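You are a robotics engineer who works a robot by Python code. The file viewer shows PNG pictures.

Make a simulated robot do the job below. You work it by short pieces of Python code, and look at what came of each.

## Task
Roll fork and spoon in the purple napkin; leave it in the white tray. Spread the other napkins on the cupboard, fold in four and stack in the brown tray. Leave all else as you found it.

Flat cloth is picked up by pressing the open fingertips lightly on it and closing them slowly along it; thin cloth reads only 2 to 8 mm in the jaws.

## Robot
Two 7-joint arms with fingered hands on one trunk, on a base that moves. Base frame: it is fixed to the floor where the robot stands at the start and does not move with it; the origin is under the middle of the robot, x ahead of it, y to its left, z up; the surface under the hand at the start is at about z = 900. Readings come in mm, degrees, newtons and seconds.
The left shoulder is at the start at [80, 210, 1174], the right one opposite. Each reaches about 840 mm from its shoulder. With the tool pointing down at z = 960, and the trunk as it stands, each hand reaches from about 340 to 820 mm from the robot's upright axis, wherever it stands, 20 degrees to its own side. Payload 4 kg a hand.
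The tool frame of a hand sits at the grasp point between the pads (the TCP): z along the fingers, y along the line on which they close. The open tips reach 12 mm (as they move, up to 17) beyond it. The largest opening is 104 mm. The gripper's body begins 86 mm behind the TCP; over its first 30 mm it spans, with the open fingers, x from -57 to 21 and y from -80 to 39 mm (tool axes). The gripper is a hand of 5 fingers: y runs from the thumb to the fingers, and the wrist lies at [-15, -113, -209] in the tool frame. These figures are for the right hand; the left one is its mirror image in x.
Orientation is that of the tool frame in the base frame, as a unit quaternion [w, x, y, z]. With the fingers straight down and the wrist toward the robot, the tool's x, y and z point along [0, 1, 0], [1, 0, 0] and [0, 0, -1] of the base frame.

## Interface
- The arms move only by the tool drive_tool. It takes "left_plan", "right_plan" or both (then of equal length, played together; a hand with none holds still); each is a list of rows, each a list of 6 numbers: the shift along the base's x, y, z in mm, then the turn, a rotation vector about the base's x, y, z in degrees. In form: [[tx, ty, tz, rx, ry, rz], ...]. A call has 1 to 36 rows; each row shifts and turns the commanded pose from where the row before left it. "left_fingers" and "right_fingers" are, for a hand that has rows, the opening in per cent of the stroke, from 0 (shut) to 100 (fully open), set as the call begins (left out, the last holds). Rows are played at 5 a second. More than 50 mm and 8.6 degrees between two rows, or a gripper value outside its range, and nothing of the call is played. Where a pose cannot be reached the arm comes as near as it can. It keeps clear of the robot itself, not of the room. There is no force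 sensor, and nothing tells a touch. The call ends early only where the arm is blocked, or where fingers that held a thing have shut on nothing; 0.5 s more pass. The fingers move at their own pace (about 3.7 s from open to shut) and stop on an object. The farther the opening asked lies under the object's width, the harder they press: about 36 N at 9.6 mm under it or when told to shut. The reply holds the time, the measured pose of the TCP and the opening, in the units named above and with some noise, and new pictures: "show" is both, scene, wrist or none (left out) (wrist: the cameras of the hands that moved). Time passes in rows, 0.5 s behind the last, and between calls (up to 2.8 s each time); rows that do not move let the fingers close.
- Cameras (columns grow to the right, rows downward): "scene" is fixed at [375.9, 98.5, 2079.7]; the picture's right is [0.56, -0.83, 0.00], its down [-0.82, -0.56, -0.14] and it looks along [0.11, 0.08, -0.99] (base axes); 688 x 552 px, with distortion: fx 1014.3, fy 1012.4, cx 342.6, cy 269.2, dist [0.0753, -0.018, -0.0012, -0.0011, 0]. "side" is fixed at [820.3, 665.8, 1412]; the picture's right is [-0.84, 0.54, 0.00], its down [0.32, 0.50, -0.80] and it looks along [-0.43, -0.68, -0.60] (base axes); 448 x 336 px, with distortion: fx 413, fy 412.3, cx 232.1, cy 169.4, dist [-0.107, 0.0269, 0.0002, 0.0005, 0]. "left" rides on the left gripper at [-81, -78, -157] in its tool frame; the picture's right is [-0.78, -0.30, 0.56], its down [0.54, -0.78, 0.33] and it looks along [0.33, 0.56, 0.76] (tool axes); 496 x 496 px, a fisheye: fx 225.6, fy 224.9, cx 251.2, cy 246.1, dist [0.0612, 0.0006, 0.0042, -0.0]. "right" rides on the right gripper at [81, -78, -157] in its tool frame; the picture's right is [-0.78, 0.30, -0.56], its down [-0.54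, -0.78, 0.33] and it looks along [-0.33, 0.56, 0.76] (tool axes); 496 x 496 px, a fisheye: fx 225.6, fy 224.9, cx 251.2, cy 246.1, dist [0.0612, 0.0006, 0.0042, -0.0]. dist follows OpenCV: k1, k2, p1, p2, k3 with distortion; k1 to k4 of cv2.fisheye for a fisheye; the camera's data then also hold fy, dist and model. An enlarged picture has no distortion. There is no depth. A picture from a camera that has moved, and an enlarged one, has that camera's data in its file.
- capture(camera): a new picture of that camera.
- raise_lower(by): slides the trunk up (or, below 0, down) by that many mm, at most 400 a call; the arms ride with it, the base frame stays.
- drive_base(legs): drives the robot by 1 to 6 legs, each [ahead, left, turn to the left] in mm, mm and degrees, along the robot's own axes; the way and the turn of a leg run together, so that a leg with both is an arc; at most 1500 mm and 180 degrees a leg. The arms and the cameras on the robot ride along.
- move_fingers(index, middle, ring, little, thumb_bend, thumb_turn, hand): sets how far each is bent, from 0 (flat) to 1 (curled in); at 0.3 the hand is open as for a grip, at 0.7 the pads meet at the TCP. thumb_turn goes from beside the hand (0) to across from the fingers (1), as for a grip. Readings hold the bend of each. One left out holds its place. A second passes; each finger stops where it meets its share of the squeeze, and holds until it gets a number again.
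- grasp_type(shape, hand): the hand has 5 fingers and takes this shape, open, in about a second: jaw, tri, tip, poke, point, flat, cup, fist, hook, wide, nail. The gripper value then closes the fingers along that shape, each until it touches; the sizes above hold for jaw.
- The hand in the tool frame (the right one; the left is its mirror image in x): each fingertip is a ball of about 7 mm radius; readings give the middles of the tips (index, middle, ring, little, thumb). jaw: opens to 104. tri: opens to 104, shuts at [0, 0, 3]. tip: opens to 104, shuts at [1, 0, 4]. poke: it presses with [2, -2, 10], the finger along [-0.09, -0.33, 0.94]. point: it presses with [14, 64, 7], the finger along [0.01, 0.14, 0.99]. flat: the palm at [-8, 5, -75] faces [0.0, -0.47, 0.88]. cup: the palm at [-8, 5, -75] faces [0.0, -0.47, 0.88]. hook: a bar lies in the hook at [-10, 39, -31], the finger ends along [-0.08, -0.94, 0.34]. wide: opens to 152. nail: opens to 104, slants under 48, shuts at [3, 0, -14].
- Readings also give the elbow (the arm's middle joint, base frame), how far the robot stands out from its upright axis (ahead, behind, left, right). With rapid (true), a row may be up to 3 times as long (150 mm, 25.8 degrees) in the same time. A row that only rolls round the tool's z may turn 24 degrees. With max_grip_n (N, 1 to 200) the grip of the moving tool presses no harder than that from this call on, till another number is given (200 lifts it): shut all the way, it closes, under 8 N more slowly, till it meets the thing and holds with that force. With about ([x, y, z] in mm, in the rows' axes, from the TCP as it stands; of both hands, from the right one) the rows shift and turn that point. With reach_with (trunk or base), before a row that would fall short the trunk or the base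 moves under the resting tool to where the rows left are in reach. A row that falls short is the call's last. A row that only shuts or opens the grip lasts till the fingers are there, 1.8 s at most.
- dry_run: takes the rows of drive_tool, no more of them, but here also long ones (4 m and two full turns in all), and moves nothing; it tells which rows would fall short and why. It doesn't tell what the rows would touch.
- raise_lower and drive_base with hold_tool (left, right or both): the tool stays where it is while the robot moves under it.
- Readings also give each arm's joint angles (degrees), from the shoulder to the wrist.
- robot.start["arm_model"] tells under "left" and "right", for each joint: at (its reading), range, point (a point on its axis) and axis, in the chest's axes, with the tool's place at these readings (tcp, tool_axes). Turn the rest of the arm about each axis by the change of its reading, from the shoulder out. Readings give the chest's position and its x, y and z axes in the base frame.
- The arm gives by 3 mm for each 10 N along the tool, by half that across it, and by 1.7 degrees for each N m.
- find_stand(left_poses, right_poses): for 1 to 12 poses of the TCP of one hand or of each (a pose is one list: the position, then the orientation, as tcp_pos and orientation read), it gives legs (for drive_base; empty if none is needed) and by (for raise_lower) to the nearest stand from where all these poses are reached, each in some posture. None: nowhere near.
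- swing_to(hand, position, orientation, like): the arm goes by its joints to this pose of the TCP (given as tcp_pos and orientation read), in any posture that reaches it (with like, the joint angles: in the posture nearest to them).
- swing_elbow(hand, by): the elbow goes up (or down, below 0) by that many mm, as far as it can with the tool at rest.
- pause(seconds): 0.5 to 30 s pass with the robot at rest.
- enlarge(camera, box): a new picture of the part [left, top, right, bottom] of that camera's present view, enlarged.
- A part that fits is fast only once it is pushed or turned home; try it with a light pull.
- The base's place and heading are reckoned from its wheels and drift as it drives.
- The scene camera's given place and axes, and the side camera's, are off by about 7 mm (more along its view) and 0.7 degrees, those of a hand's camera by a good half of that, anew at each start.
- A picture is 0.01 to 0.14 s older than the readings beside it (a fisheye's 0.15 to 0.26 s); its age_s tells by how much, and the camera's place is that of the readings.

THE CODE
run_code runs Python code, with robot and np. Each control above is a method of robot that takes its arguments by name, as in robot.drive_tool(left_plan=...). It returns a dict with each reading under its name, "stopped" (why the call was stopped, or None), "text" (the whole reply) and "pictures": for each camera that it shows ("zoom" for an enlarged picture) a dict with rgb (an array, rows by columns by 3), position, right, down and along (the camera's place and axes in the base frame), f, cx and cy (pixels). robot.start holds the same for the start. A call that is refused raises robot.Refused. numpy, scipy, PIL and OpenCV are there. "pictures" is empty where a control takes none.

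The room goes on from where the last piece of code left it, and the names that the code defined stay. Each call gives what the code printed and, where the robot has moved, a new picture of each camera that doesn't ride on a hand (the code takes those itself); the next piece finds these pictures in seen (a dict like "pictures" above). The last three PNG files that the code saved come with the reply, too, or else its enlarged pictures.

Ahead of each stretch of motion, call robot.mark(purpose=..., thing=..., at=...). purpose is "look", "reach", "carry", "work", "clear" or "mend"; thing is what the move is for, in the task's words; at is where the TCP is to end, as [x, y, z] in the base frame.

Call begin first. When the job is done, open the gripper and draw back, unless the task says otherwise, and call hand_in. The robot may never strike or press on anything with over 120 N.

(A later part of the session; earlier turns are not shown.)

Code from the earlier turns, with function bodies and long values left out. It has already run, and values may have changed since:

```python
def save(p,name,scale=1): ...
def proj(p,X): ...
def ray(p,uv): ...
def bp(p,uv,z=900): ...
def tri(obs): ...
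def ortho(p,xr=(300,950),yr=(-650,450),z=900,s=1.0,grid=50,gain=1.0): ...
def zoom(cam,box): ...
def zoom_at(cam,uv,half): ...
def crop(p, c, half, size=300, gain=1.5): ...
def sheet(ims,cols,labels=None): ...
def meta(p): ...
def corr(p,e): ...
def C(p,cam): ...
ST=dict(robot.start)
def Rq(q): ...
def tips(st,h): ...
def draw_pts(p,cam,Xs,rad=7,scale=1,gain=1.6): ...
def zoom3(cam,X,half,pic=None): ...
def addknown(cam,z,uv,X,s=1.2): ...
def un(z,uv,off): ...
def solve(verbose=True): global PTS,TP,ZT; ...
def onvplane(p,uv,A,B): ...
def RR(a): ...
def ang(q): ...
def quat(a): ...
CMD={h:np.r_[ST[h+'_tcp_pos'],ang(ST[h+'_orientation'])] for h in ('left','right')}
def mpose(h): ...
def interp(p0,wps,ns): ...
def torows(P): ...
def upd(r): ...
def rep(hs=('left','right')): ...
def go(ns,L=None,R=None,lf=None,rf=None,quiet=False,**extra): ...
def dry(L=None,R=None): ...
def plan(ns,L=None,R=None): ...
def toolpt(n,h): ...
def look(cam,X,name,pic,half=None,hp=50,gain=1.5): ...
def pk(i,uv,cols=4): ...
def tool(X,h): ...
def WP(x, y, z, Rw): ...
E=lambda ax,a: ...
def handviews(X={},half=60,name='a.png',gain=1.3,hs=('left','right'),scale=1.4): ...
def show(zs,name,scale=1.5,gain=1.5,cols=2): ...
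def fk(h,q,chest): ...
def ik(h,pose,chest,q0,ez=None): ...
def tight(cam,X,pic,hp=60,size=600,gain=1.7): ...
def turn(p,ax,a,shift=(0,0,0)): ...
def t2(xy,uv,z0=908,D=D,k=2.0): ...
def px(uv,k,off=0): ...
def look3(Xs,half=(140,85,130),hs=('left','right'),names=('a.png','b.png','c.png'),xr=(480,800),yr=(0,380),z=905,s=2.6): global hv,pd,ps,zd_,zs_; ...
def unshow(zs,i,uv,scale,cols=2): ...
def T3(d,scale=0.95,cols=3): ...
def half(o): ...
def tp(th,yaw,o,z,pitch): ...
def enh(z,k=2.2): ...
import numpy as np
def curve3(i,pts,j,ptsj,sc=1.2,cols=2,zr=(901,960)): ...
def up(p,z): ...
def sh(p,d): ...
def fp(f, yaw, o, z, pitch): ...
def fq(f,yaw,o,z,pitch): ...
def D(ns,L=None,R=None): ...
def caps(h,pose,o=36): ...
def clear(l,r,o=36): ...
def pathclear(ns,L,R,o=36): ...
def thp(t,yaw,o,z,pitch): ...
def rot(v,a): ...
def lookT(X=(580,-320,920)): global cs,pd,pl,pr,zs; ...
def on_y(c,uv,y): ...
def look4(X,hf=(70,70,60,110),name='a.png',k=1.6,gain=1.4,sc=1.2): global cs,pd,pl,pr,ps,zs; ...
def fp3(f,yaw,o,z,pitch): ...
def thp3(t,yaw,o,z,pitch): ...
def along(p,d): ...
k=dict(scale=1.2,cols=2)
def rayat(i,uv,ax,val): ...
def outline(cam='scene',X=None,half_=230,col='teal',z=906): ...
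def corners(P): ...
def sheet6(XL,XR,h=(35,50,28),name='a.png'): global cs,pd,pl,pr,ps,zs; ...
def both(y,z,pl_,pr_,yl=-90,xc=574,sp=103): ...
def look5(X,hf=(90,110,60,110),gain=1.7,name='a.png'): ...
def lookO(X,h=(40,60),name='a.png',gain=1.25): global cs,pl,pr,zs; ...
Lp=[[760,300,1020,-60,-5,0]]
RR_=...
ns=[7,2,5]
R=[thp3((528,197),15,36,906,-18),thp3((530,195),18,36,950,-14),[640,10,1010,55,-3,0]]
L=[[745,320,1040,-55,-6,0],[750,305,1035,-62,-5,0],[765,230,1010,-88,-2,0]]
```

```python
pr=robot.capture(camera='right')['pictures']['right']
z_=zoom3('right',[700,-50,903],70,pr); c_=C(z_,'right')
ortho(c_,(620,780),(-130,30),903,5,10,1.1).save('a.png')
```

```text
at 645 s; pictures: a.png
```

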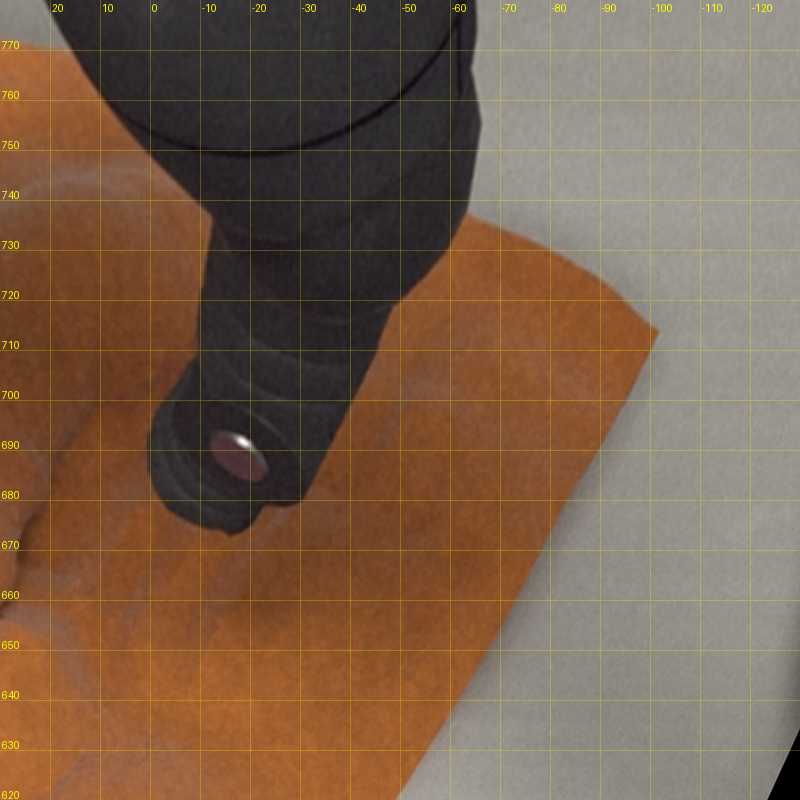

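```python
fl=(766,123.5); fr=(726,-42.5)
ns=[5,3]
L=[fq(fl,-94,32,935,-0.5),fq(fl,-94,32,909.8,-0.5)]; R=[fq(fr,60,32,937,-0.5),fq(fr,60,32,910,-0.5)]
print(pathclear(ns,L,R,32), clear(fq(fl,-94,0,909.8,-0.5),fq(fr,60,0,910,-0.5),0)); D(ns,L,R)
robot.mark(purpose='reach',thing='orange napkin',at=L[-1][:3])
go(ns,L,R,lf=32,rf=32)
print(tips(ST,'left').round(1)[[0,1,4]]); print(tips(ST,'right').round(1)[[0,1,4]])
hv=handviews(X={'left':CMD['left'][:3],'right':CMD['right'][:3]},half=70,name='a.png',hs=('left','right'),gain=1.2,scale=1.2)
```

```text
(np.float64(104.2), 5) (np.float64(86.4), 3, 3)
['every row is in reach']
left pose [767.1 146.3 912.4 -94.1  -0.3   0. ] err [-0.6 -1.3  2.6 -0.1  0.2  0. ] w 34.4 bend [0.58, 0.57, 0.95, 0.96, 0.57, 1.0] 
   J [22.7, 74.8, -86.8, 33.5, 117.1, -76.7, -90.9] elbow [503.0, 339.0, 1175.0]
right pose [714.  -63.9 912.3  59.9  -0.4  -0. ] err [ 0.1 -0.5  2.3 -0.1  0.1 -0. ] w 33.3 bend [0.57, 0.58, 0.95, 0.96, 0.57, 1.0] 
   J [34.0, 59.7, -79.3, 76.3, 73.2, -57.4, -25.4] elbow [444.0, -371.0, 1100.0]
t 646.6 stopped None chest [165.2, -0.5, 1254.7]
[[756.2 124.1 907.9]
 [773.6 122.1 908.7]
 [769.3 171.1 909.2]]
[[717.5 -39.5 908.2]
 [732.8 -48.4 907.9]
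 [702.2 -84.7 909.6]]
at 647 s; pictures: scene, side, a.png
```

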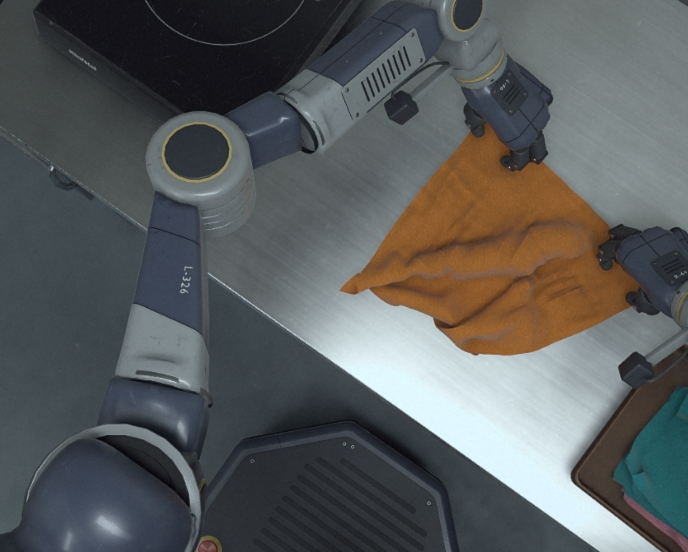

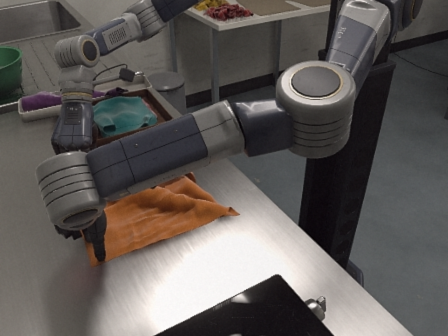

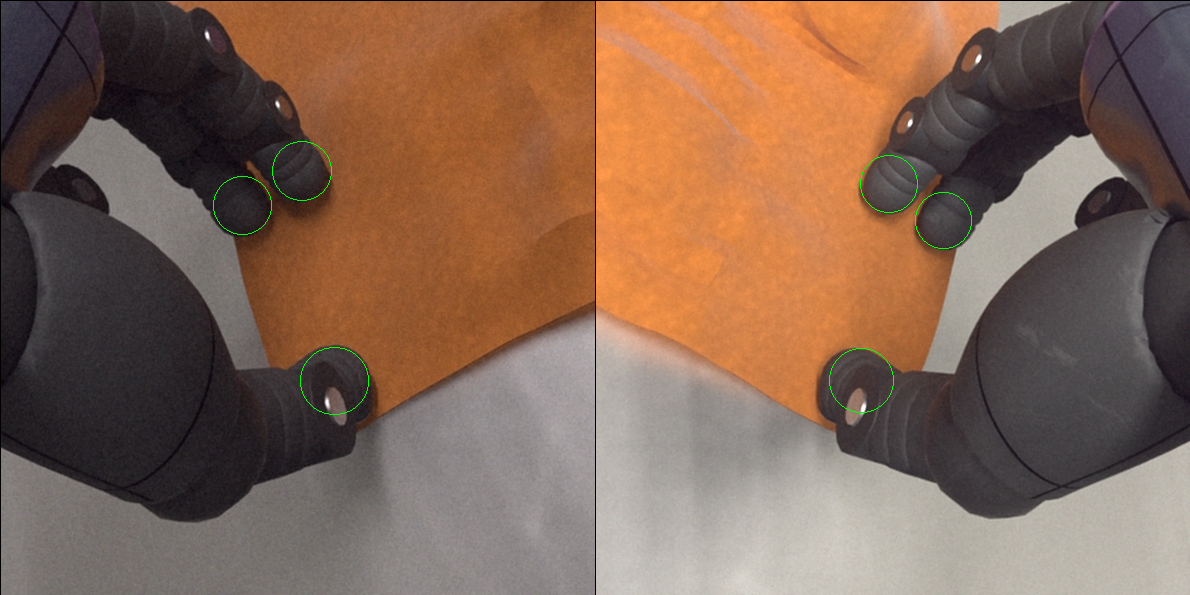

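```python
go([4],[fq(fl,-94,12,909.8,-0.5)],[fq(fr,60,12,910,-0.5)],lf=12,rf=12,max_grip_n=8,quiet=True)
go([3,1],[fq(fl,-94,2,909.8,-0.5)]*2,[fq(fr,60,2,910,-0.5)]*2,lf=0,rf=0)
hv=handviews(X={'left':CMD['left'][:3],'right':CMD['right'][:3]},half=60,name='a.png',hs=('left','right'),gain=1.2,scale=1.3)
```

```text
left pose [766.2 130.9 911.4 -94.2  -0.5  -0.1] err [-0.4 -1.1  1.6 -0.2  0.  -0.1] w 8.9 bend [0.7, 0.7, 1.0, 1.0, 0.67, 1.0] 
   J [21.7, 74.5, -86.5, 34.6, 116.5, -75.7, -89.1] elbow [505.0, 334.0, 1173.1]
right pose [722.1 -50.4 911.2  59.9  -0.7   0.2] err [ 0.4 -0.5  1.2 -0.1 -0.2  0.2] w 8.9 bend [0.7, 0.7, 1.0, 1.0, 0.67, 1.0] 
   J [30.9, 60.1, -78.4, 73.8, 73.2, -56.7, -25.0] elbow [453.0, -361.0, 1102.0]
t 649.1 stopped None chest [166.0, -0.6, 1254.4]
at 650 s; pictures: scene, side, a.png
```

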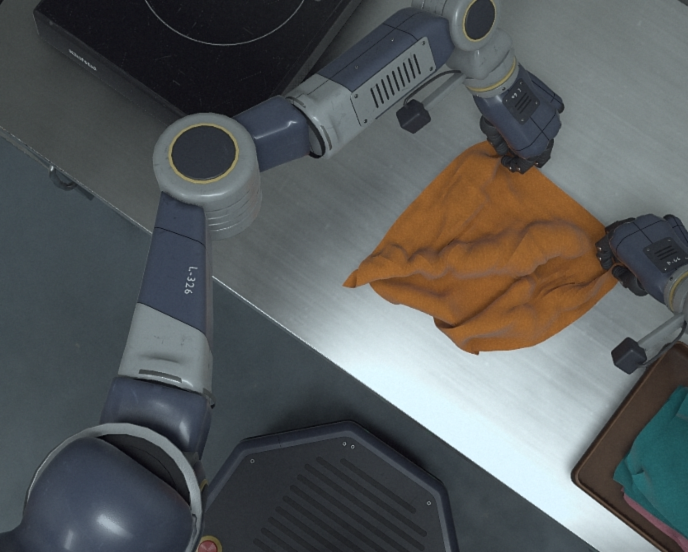

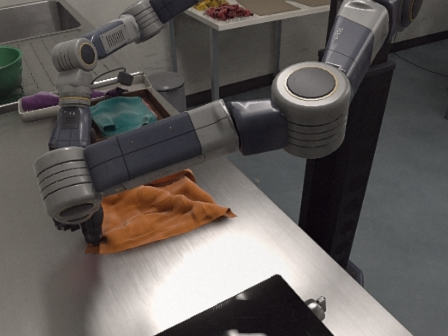

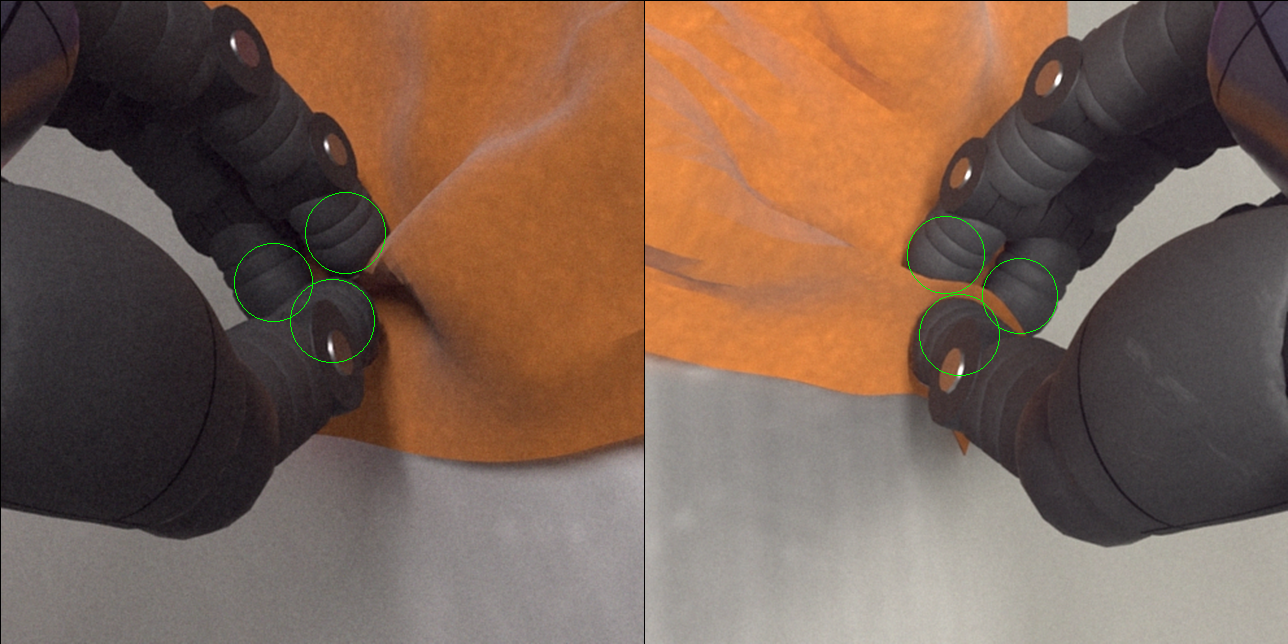

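```python
ns=[3,5,5]
L=[[760,134,950,-95,0,0],[690,155,1090,-95,0,0],[590,167,1205,-90,0,0]]
R=[[720,-46,950,65,0,0],[675,-27,1090,80,0,0],[590,-16,1205,90,0,0]]
A=interp(CMD['left'],L,ns);B=interp(CMD['right'],R,ns)
print([round(float(np.linalg.norm(np.array(a[:3])-np.array(b[:3])))) for a,b in zip(A,B)])
print(pathclear(ns,L,R,0)); D(ns,L,R)
robot.mark(purpose='work',thing='orange napkin',at=L[-1][:3])
go(ns,L,R)
look4([590,75,1050],(150,150,150,220),sc=1.0,gain=1.2)
```

```text
[187, 187, 186, 184, 183, 183, 183, 183, 183, 183, 183, 183, 183, 183]
(np.float64(83.0), 5)
['every row is in reach']
left pose [ 589.7  166.5 1204.5  -90.2    0.1   -0. ] err [-0.3 -0.5 -0.5 -0.2  0.1 -0. ] w 8.9 bend [0.7, 0.71, 1.0, 1.0, 0.67, 1.0] 
   J [55.7, 99.8, -65.7, 89.3, 128.6, -89.2, -46.2] elbow [396.0, 463.9, 1297.1]
right pose [ 590.2  -16.2 1203.7   90.1   -0.2    0.1] err [ 0.2 -0.2 -1.3  0.1 -0.2  0.1] w 7.0 bend [0.7, 0.7, 1.0, 1.0, 0.68, 1.0] 
   J [26.4, 90.5, -55.8, 88.5, 106.2, -90.3, -22.9] elbow [503.0, -360.0, 1245.0]
t 652.6 stopped None chest [166.3, -0.0, 1253.5]
at 654 s; pictures: scene, side, a.png
```

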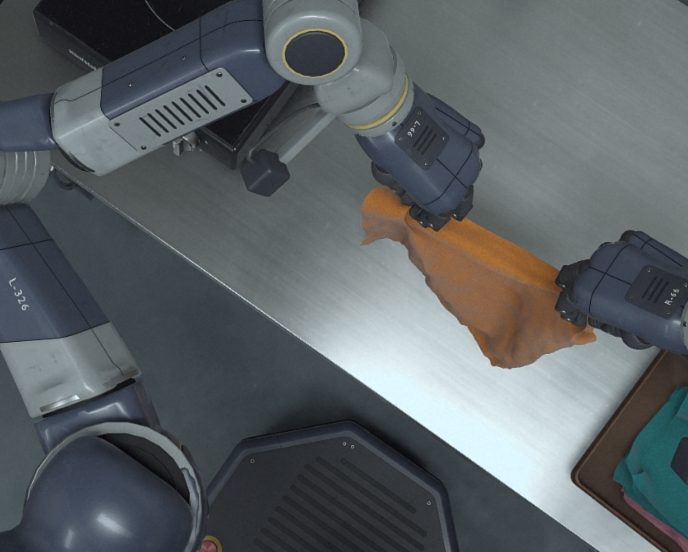

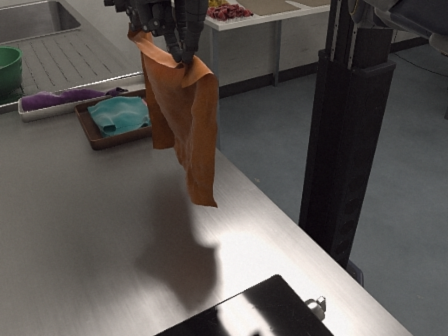

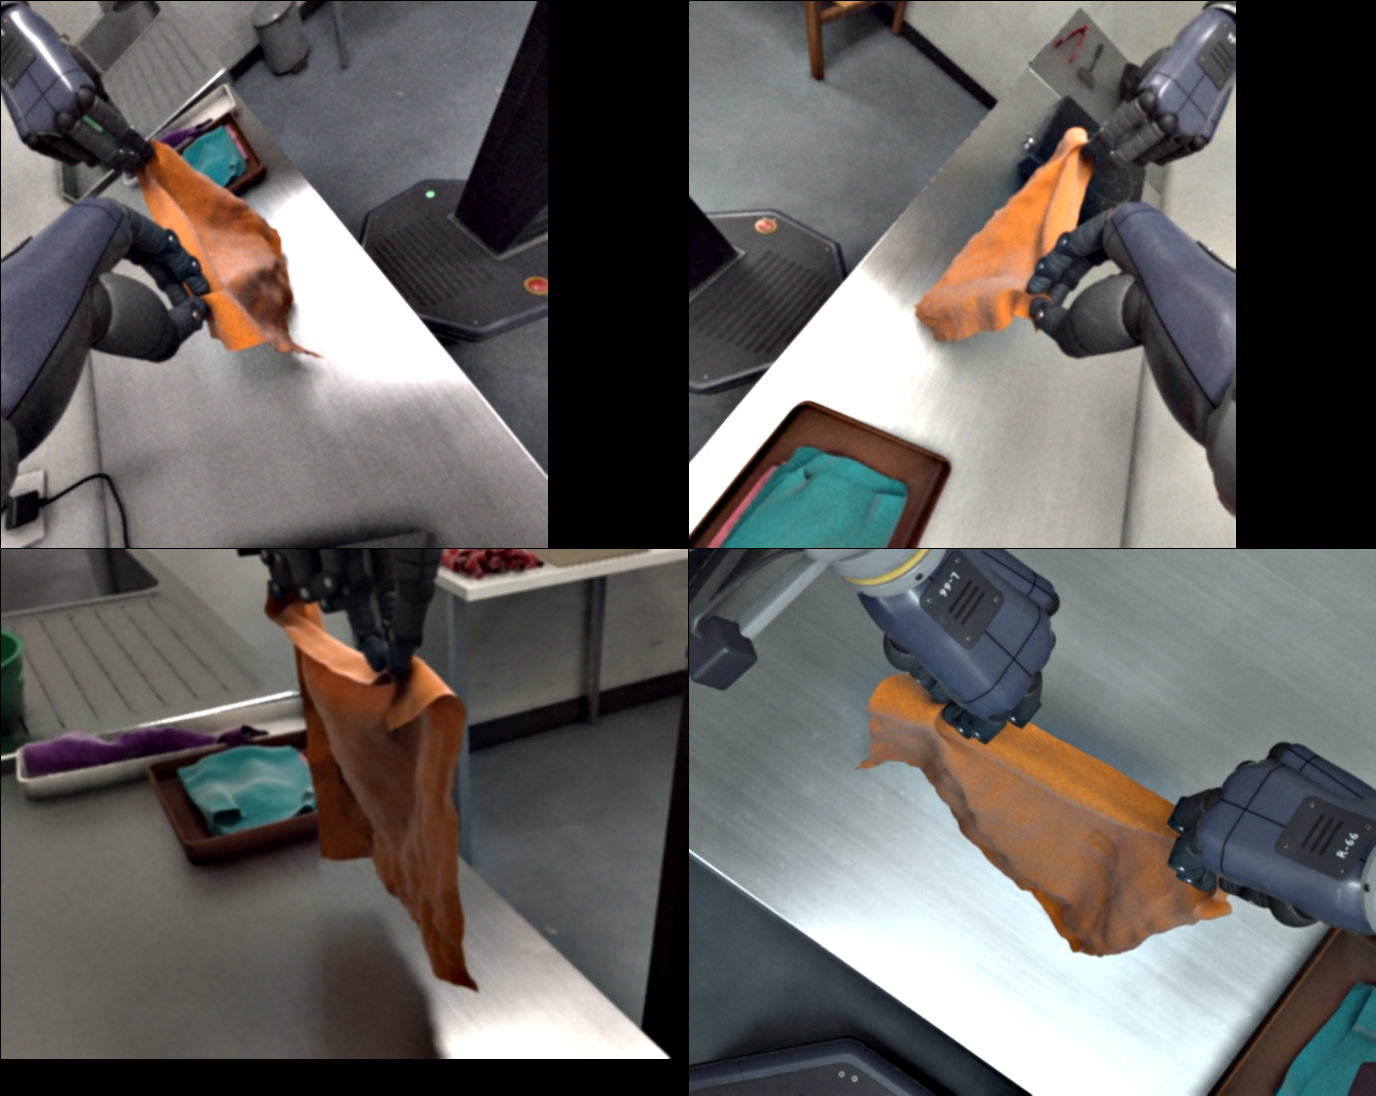

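```python
look4([590,10,980],(55,75,70,110),sc=1.2,gain=1.2)
```

```text
at 656 s; pictures: a.png
```

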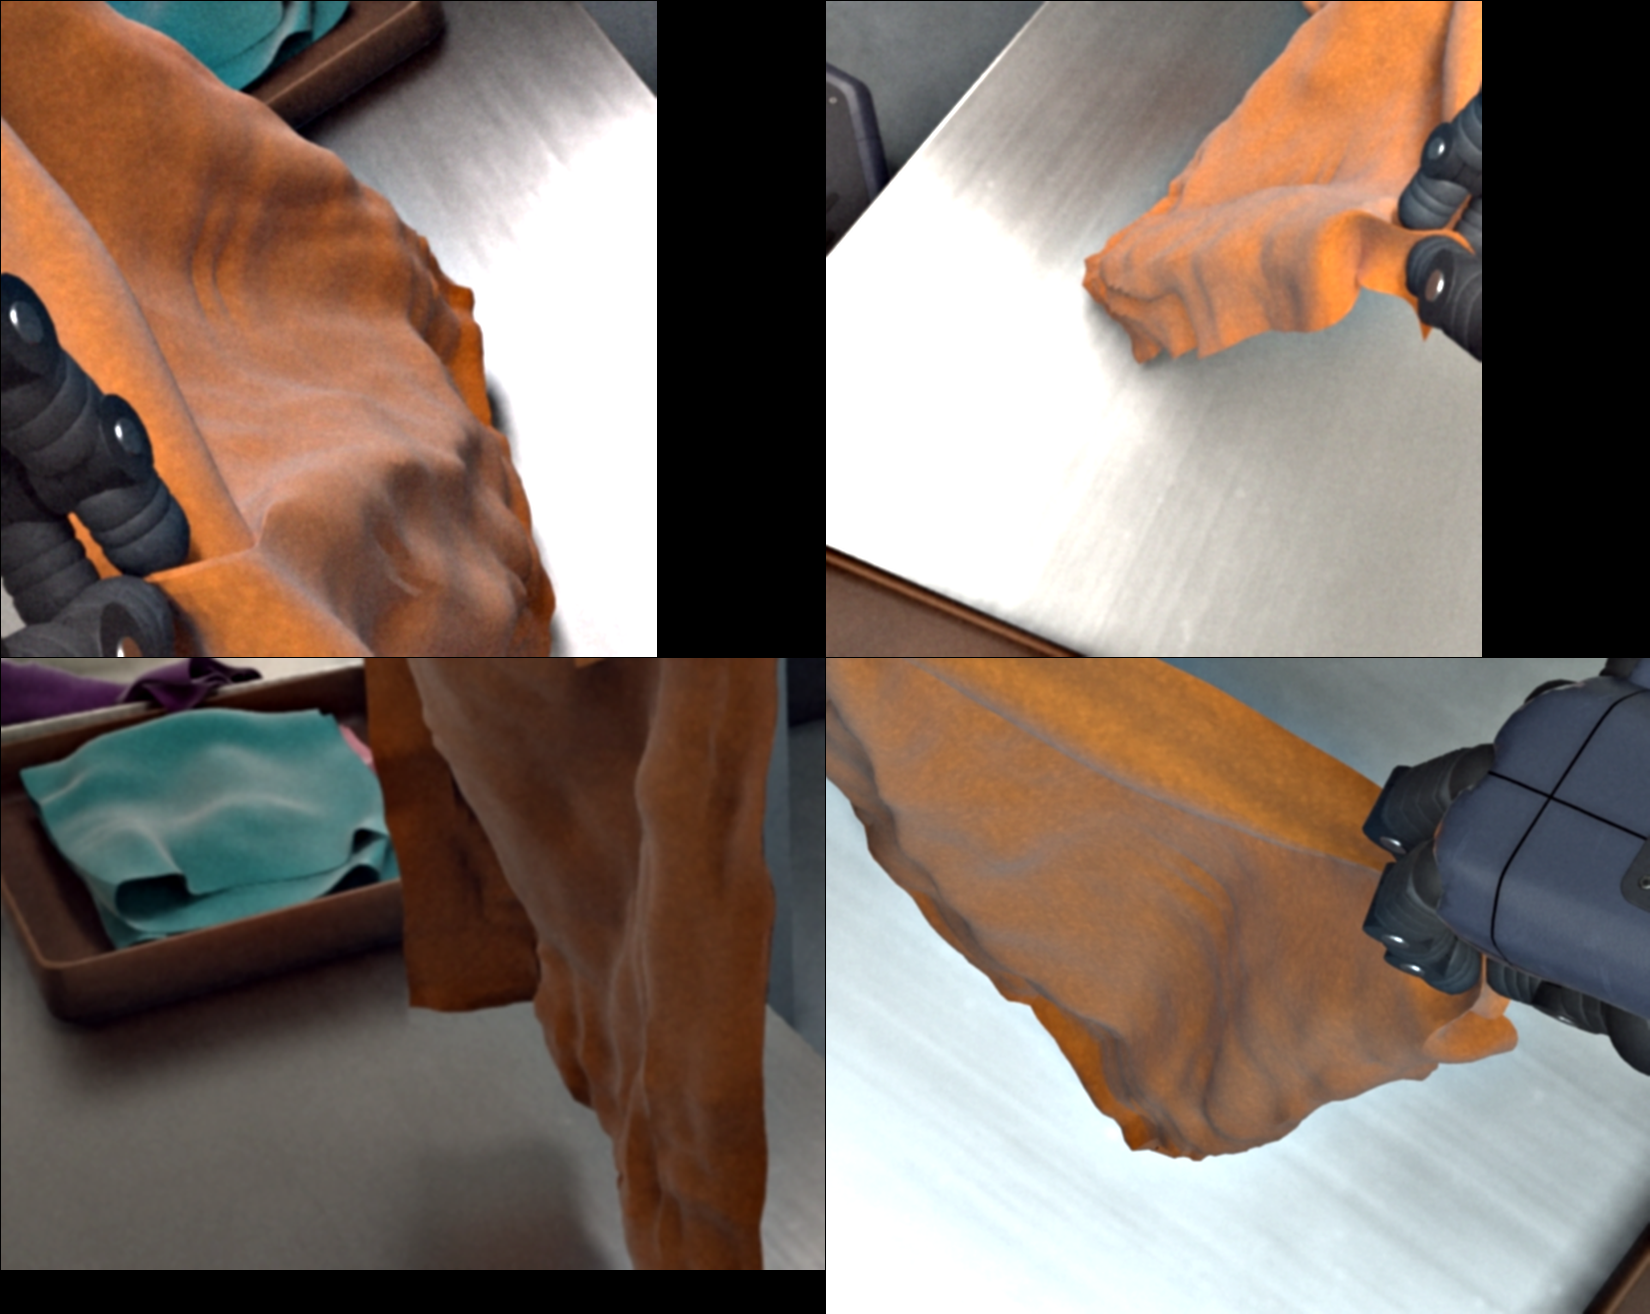

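```python
print('bend',T3({0:(472,290),1:(1085,262),3:(1132,1150)},**k))
print('f?',T3({1:(1140,362),2:(410,1006)},**k), T3({1:(1175,360),2:(410,1006)},**k), T3({1:(1200,357),2:(410,1006)},**k))
for y in (-50,-35,-20,0): print(rayat(2,(410,1006),1,y), rayat(2,(535,1000),1,y))
for z in (930,945,1050,1100): print(rayat(1,(1140,362),2,z),rayat(1,(1175,360),2,z),rayat(1,(1200,357),2,z))
```

```text
bend (array([538.6,   6.2, 938.5]), [0.9, 0.7, 1.4])
f? (array([584.8, -25.9, 944. ]), [0.3, 0.3]) (array([593.1, -17.7, 951.7]), [5.6, 5.6]) (array([598.9, -11.3, 957.7]), [9.0, 9.0])
[576. -50. 927.] [526. -50. 912.]
[581. -35. 938.] [532. -35. 923.]
[586. -20. 948.] [539. -20. 933.]
[593.   0. 962.] [547.  -0. 947.]
[588. -24. 930.] [603. -16. 930.] [614.  -9. 930.]
[585. -26. 945.] [600. -19. 945.] [611. -12. 945.]
[ 565.  -44. 1050.] [ 576.  -38. 1050.] [ 584.  -34. 1050.]
[ 556.  -53. 1100.] [ 565.  -48. 1100.] [ 572.  -44. 1100.]
at 656 s; pictures: none, as the robot has not moved
```

```python
def pair(x,yc,z,yl=-92,yr=76,sp=183): return [x,yc+sp/2,z,yl,0,0],[x,yc-sp/2,z,yr,0,0]
W=[pair(470,62,1200),pair(425,58,1180),pair(422,56,1122)]
ns=[5,3,3]
W2=[pair(520,72,1118),pair(600,86,1095),pair(690,92,1010),pair(765,92,935,-90,85),pair(780,92,912,-90,88)]
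print(pathclear(ns,[w[0] for w in W],[w[1] for w in W],0))
D(ns+[4,3,3,3,1],[w[0] for w in W+W2],[w[1] for w in W+W2])
robot.mark(purpose='work',thing='orange napkin',at=W2[-1][0][:3])
go(ns,[w[0] for w in W],[w[1] for w in W])
look4([410,55,930],(130,130,110,200),sc=1.0,gain=1.2)
```

```text
(np.float64(83.6), 5)
['every row is in reach']
left pose [ 421.6  147.4 1122.1  -92.2   -0.1   -0.1] err [-0.4 -0.1  0.1 -0.2 -0.1 -0.1] w 8.9 bend [0.7, 0.71, 1.0, 1.0, 0.67, 1.0] 
   J [77.1, 88.2, -65.9, 130.2, 126.3, -79.1, -35.1] elbow [293.0, 505.0, 1237.0]
right pose [ 422.6  -35.4 1121.2   76.     0.1    0.1] err [ 0.6  0.1 -0.8 -0.   0.1  0.1] w 7.0 bend [0.7, 0.7, 1.0, 1.0, 0.68, 1.0] 
   J [42.1, 84.4, -61.8, 135.1, 95.3, -78.4, 17.7] elbow [451.0, -424.0, 1216.0]
t 658.6 stopped None chest [165.1, -0.0, 1254.4]
at 660 s; pictures: scene, side, a.png
```

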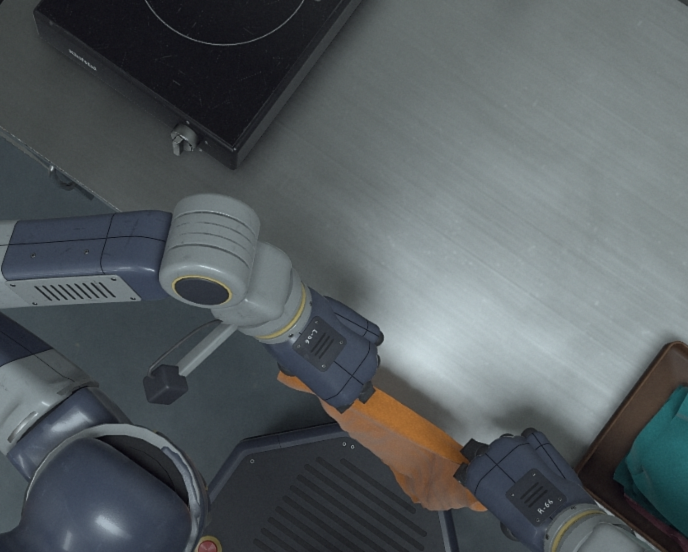

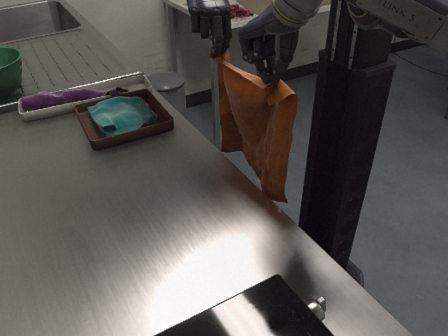

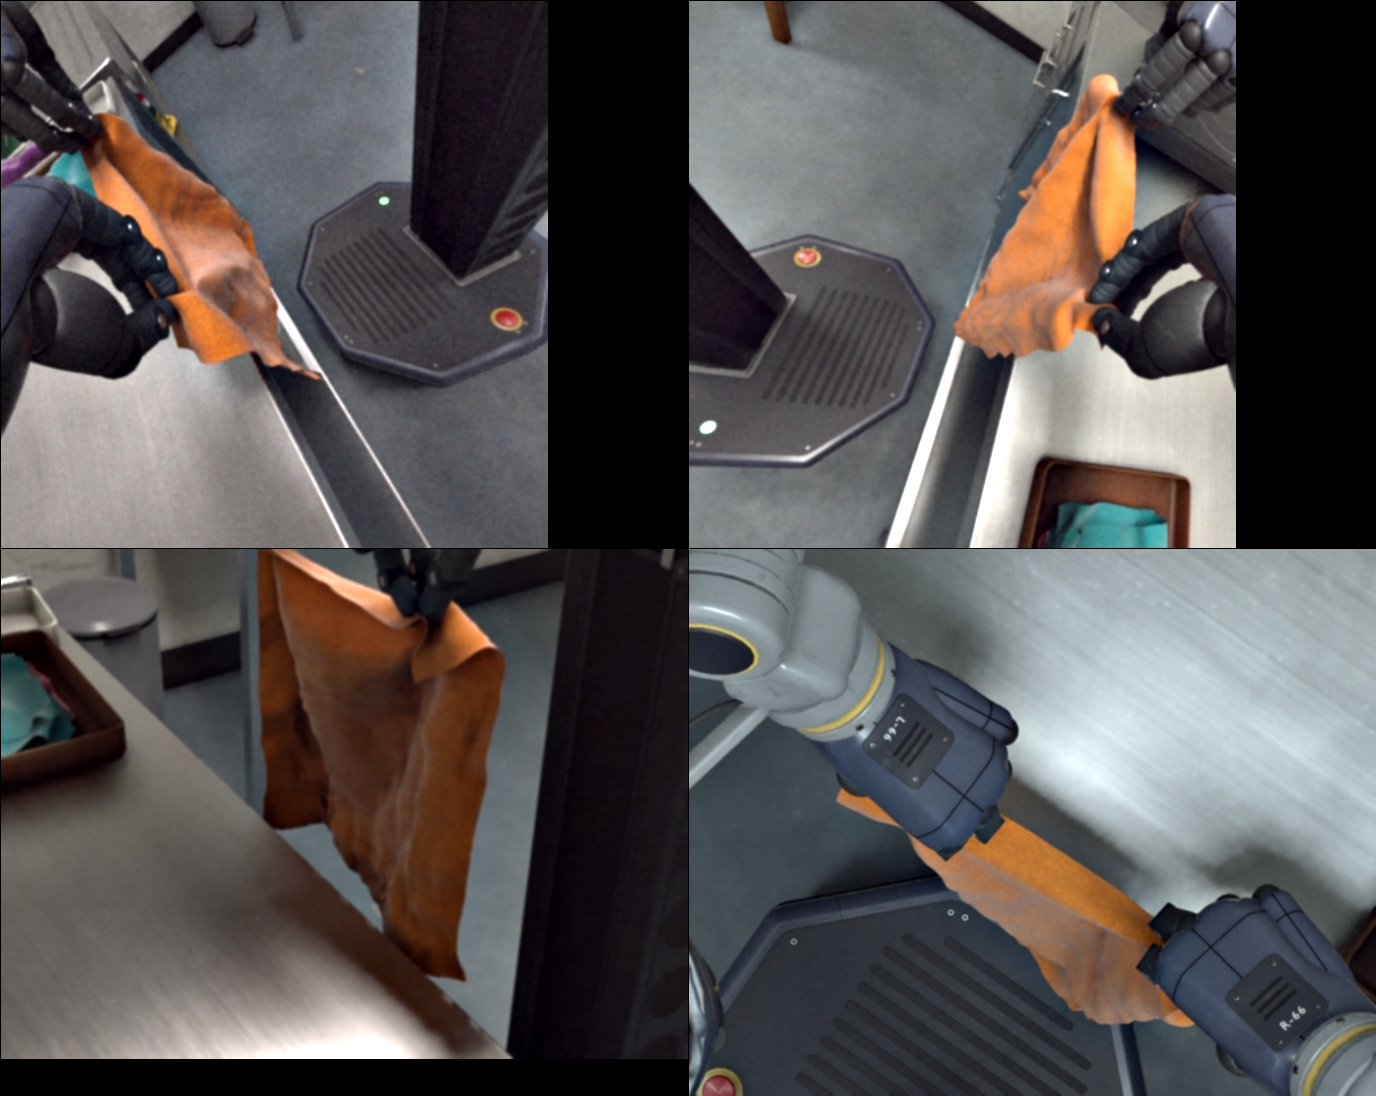

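```python
W=[pair(520,72,1116),pair(610,88,1088)]
go([6,5],[w[0] for w in W],[w[1] for w in W])
look4([520,80,930],(130,130,110,170),sc=1.1,gain=1.2)
```

```text
left pose [ 609.9  179.2 1088.4  -92.2   -0.1   -0.2] err [-0.1 -0.3  0.4 -0.2 -0.1 -0.2] w 8.9 bend [0.7, 0.71, 1.0, 1.0, 0.67, 1.0] 
   J [56.4, 86.5, -77.1, 90.4, 117.9, -82.8, -57.3] elbow [393.0, 469.0, 1231.0]
right pose [ 609.8   -3.1 1087.2   75.9    0.1    0.1] err [-0.2  0.4 -0.8 -0.1  0.1  0.1] w 7.0 bend [0.7, 0.7, 1.0, 1.0, 0.68, 1.0] 
   J [30.6, 79.6, -71.0, 97.3, 89.4, -73.7, -12.4] elbow [485.0, -377.0, 1193.0]
t 663.7 stopped None chest [166.2, 0.1, 1253.2]
at 664 s; pictures: scene, side, a.png
```

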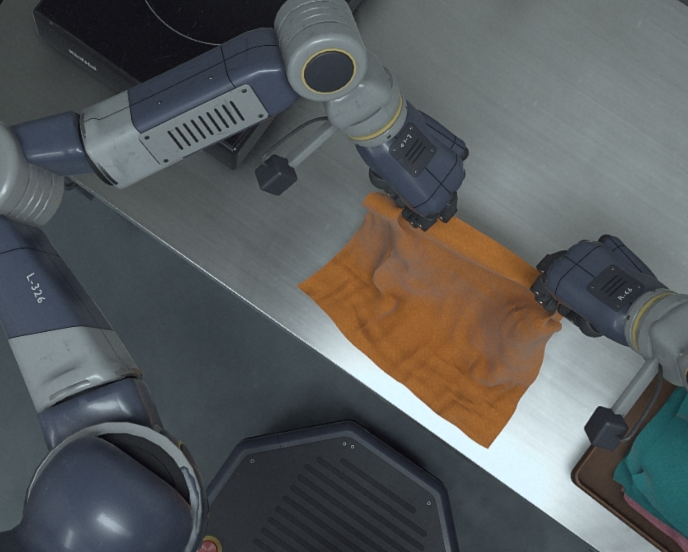

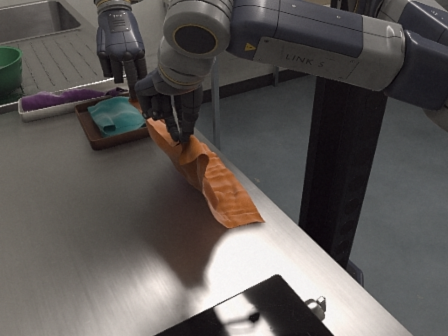

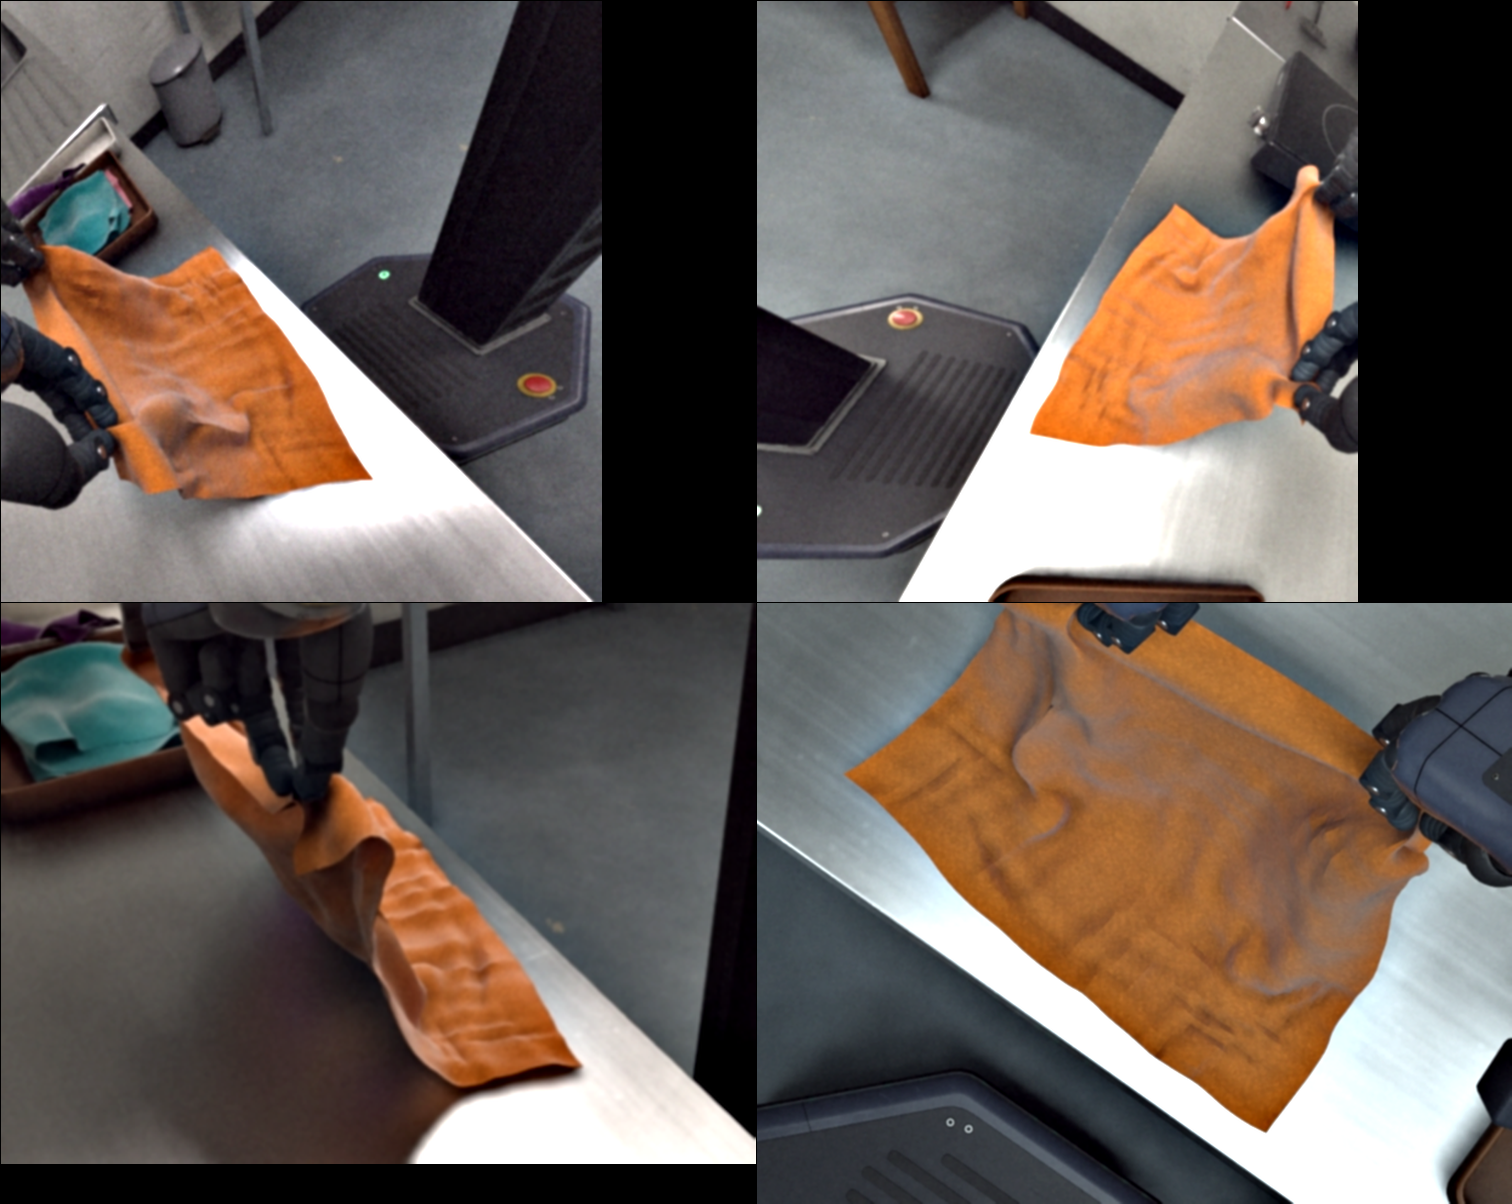

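```python
W=[pair(690,94,1020,-92,80),pair(768,98,955,-90,85)]
D([4,4],[w[0] for w in W],[w[1] for w in W])
go([4,5],[w[0] for w in W],[w[1] for w in W])
look3([680,95,915],half=(220,100,150),xr=(470,850),yr=(-100,280),z=905,s=2.2)
sheet6([780,205,930],[780,-15,930],h=(45,60,35),name='b.png')
```

```text
['every row is in reach']
left pose [767.6 188.7 954.7 -90.2  -0.1  -0.1] err [-0.4 -0.8 -0.3 -0.2 -0.1 -0.1] w 8.9 bend [0.7, 0.71, 1.0, 1.0, 0.67, 1.0] 
   J [29.8, 77.2, -81.3, 39.7, 112.1, -80.7, -85.1] elbow [487.0, 371.0, 1184.0]
right pose [768.2   6.4 954.   84.7  -0.2   0. ] err [ 0.2 -0.1 -1.  -0.3 -0.2  0. ] w 7.0 bend [0.7, 0.7, 1.0, 1.0, 0.68, 1.0] 
   J [9.5, 72.2, -69.8, 43.2, 95.0, -69.3, -60.3] elbow [519.0, -277.0, 1155.0]
t 666.7 stopped None chest [167.4, 0.2, 1253.6]
at 667 s; pictures: scene, side, a.png, c.png, b.png
```

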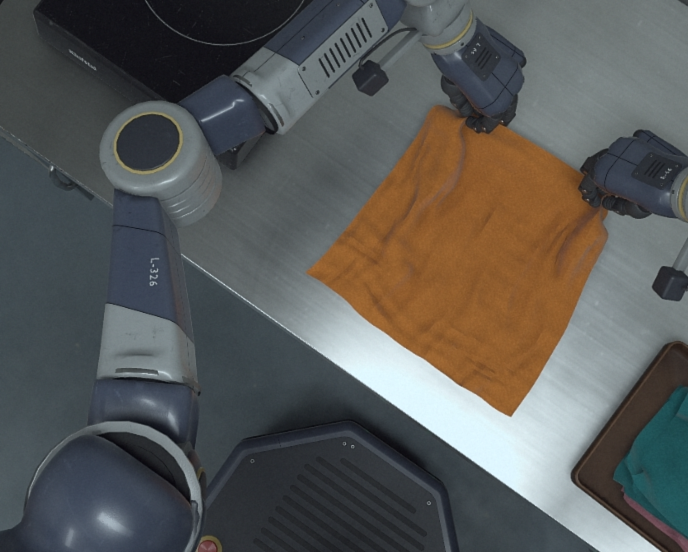

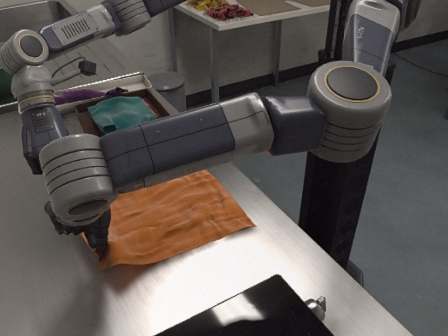

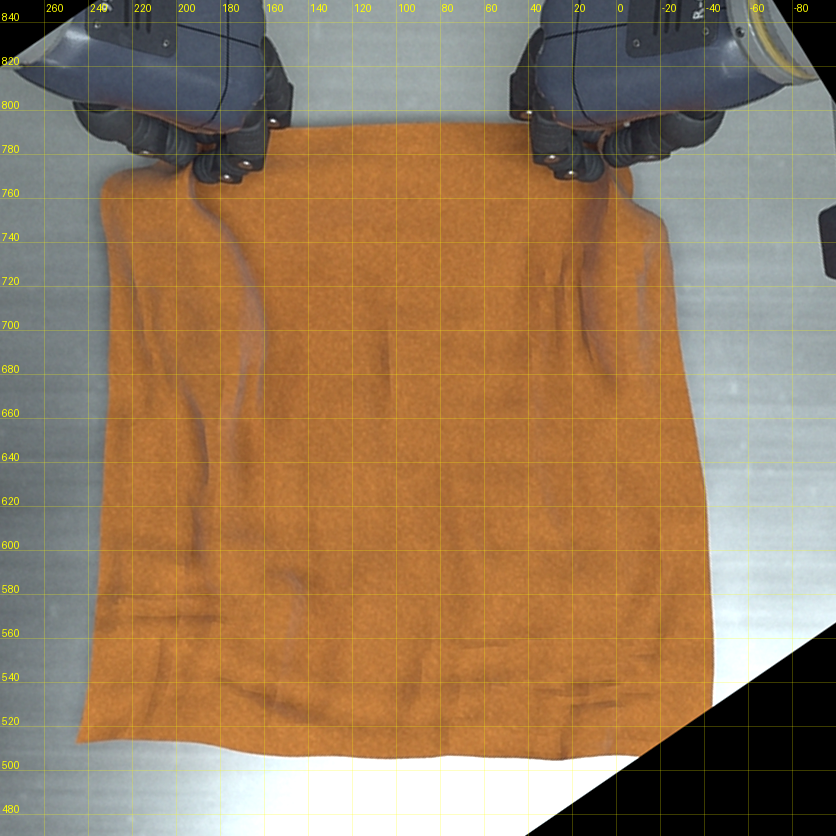

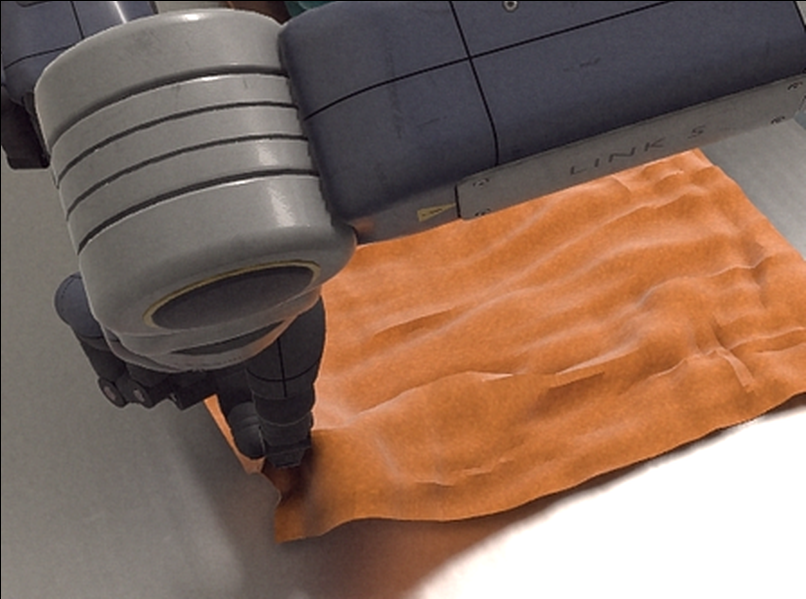

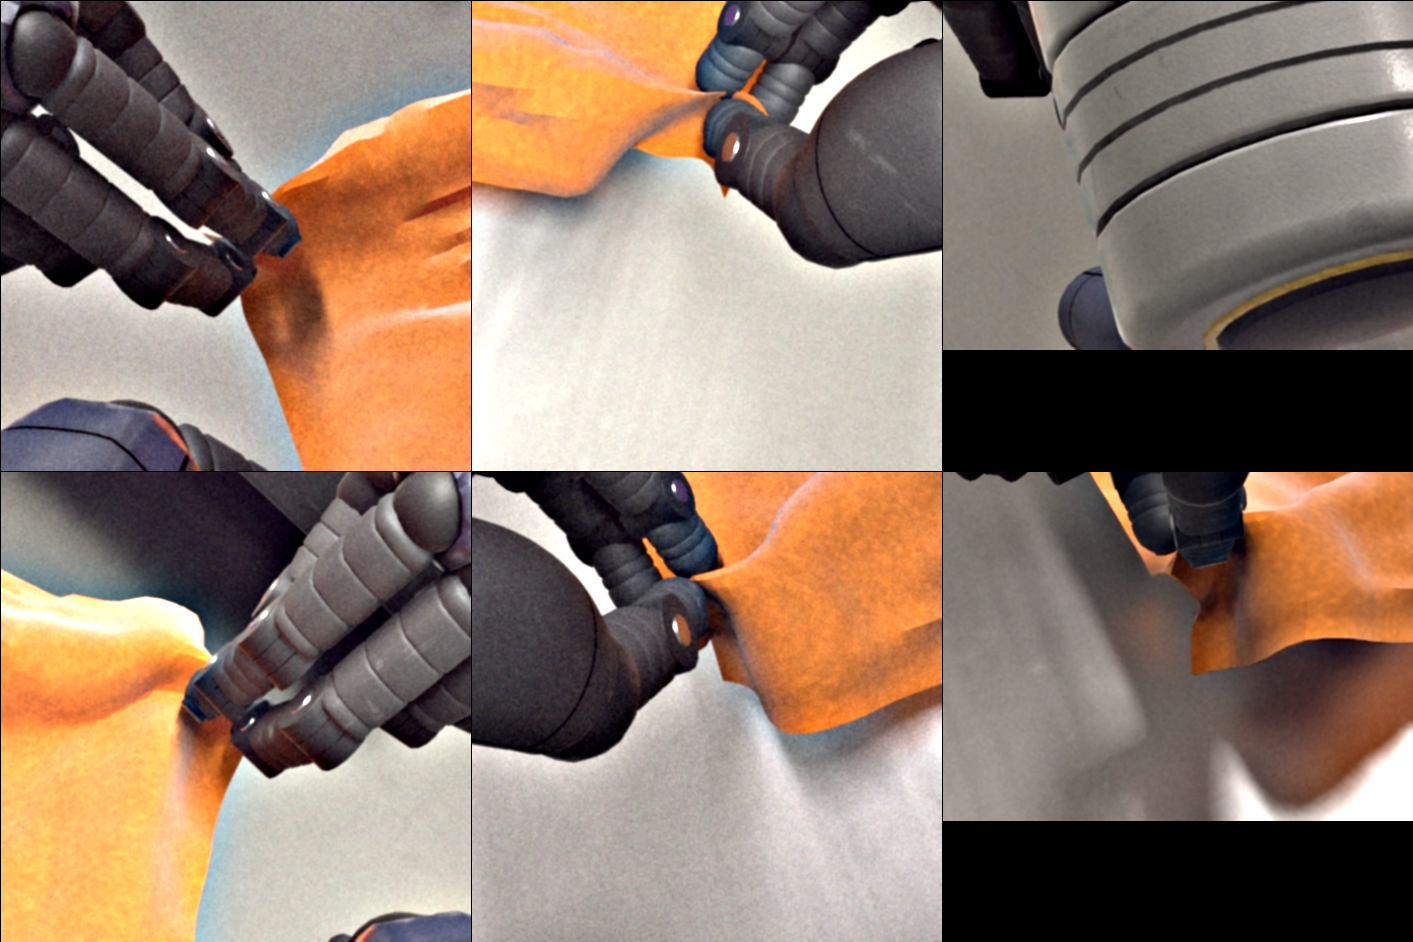

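```python
ns=[3,2]
L=[[771,186,925,-90,0,0],[771,187,910.2,-90,-0.5,0]]; R=[[771,6,925,87,0,0],[771,5,910.4,88,-0.5,0]]
go(ns,L,R,quiet=True)
fl=(771,187-7.5); fr=(771.3,5+7.5)
L=[fq((771,182),-90,40,910.0,-0.5)]; R=[fq((772,10),88,40,910.2,-0.5)]
print(L,R)
go([7],L,R,lf=40,rf=40,max_grip_n=200)
print(tips(ST,'left').round(1)[[0,1,4]]); print(tips(ST,'right').round(1)[[0,1,4]])
look3([680,95,915],half=(220,100,150),xr=(470,850),yr=(-100,280),z=905,s=2.2)
hv=handviews(X={'left':CMD['left'][:3],'right':CMD['right'][:3]},half=80,name='b.png',hs=('left','right'),gain=1.2,scale=1.3)
```

```text
[[771.0, 210.3, 910.0, -90, -0.5, 0]] [[771.0123442433193, -18.28276040464041, 910.2, 88, -0.5, 0]]
left pose [770.8 209.4 910.6 -90.1  -0.5   0.1] err [-0.2 -0.9  0.6 -0.1  0.   0.1] w 22.6 bend [0.66, 0.67, 0.99, 1.0, 0.64, 1.0] 
   J [28.1, 73.7, -82.2, 31.2, 113.0, -79.9, -93.7] elbow [488.0, 361.0, 1167.0]
right pose [771.5 -18.2 912.1  87.9  -0.6   0. ] err [ 0.5  0.1  1.9 -0.1 -0.1  0. ] w 38.1 bend [0.54, 0.54, 0.95, 0.96, 0.57, 1.0] 
   J [9.2, 69.2, -69.6, 36.1, 97.3, -69.6, -71.9] elbow [513.0, -274.0, 1141.0]
t 670.1 stopped None chest [166.4, -0.0, 1254.1]
[[762.3 194.9 909.2]
 [779.3 195.2 909.2]
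 [770.8 217.2 911.5]]
[[764.6   9.7 908.6]
 [781.8   9.4 909. ]
 [770.6 -46.2 909.4]]
at 671 s; pictures: scene, side, a.png, c.png, b.png
```

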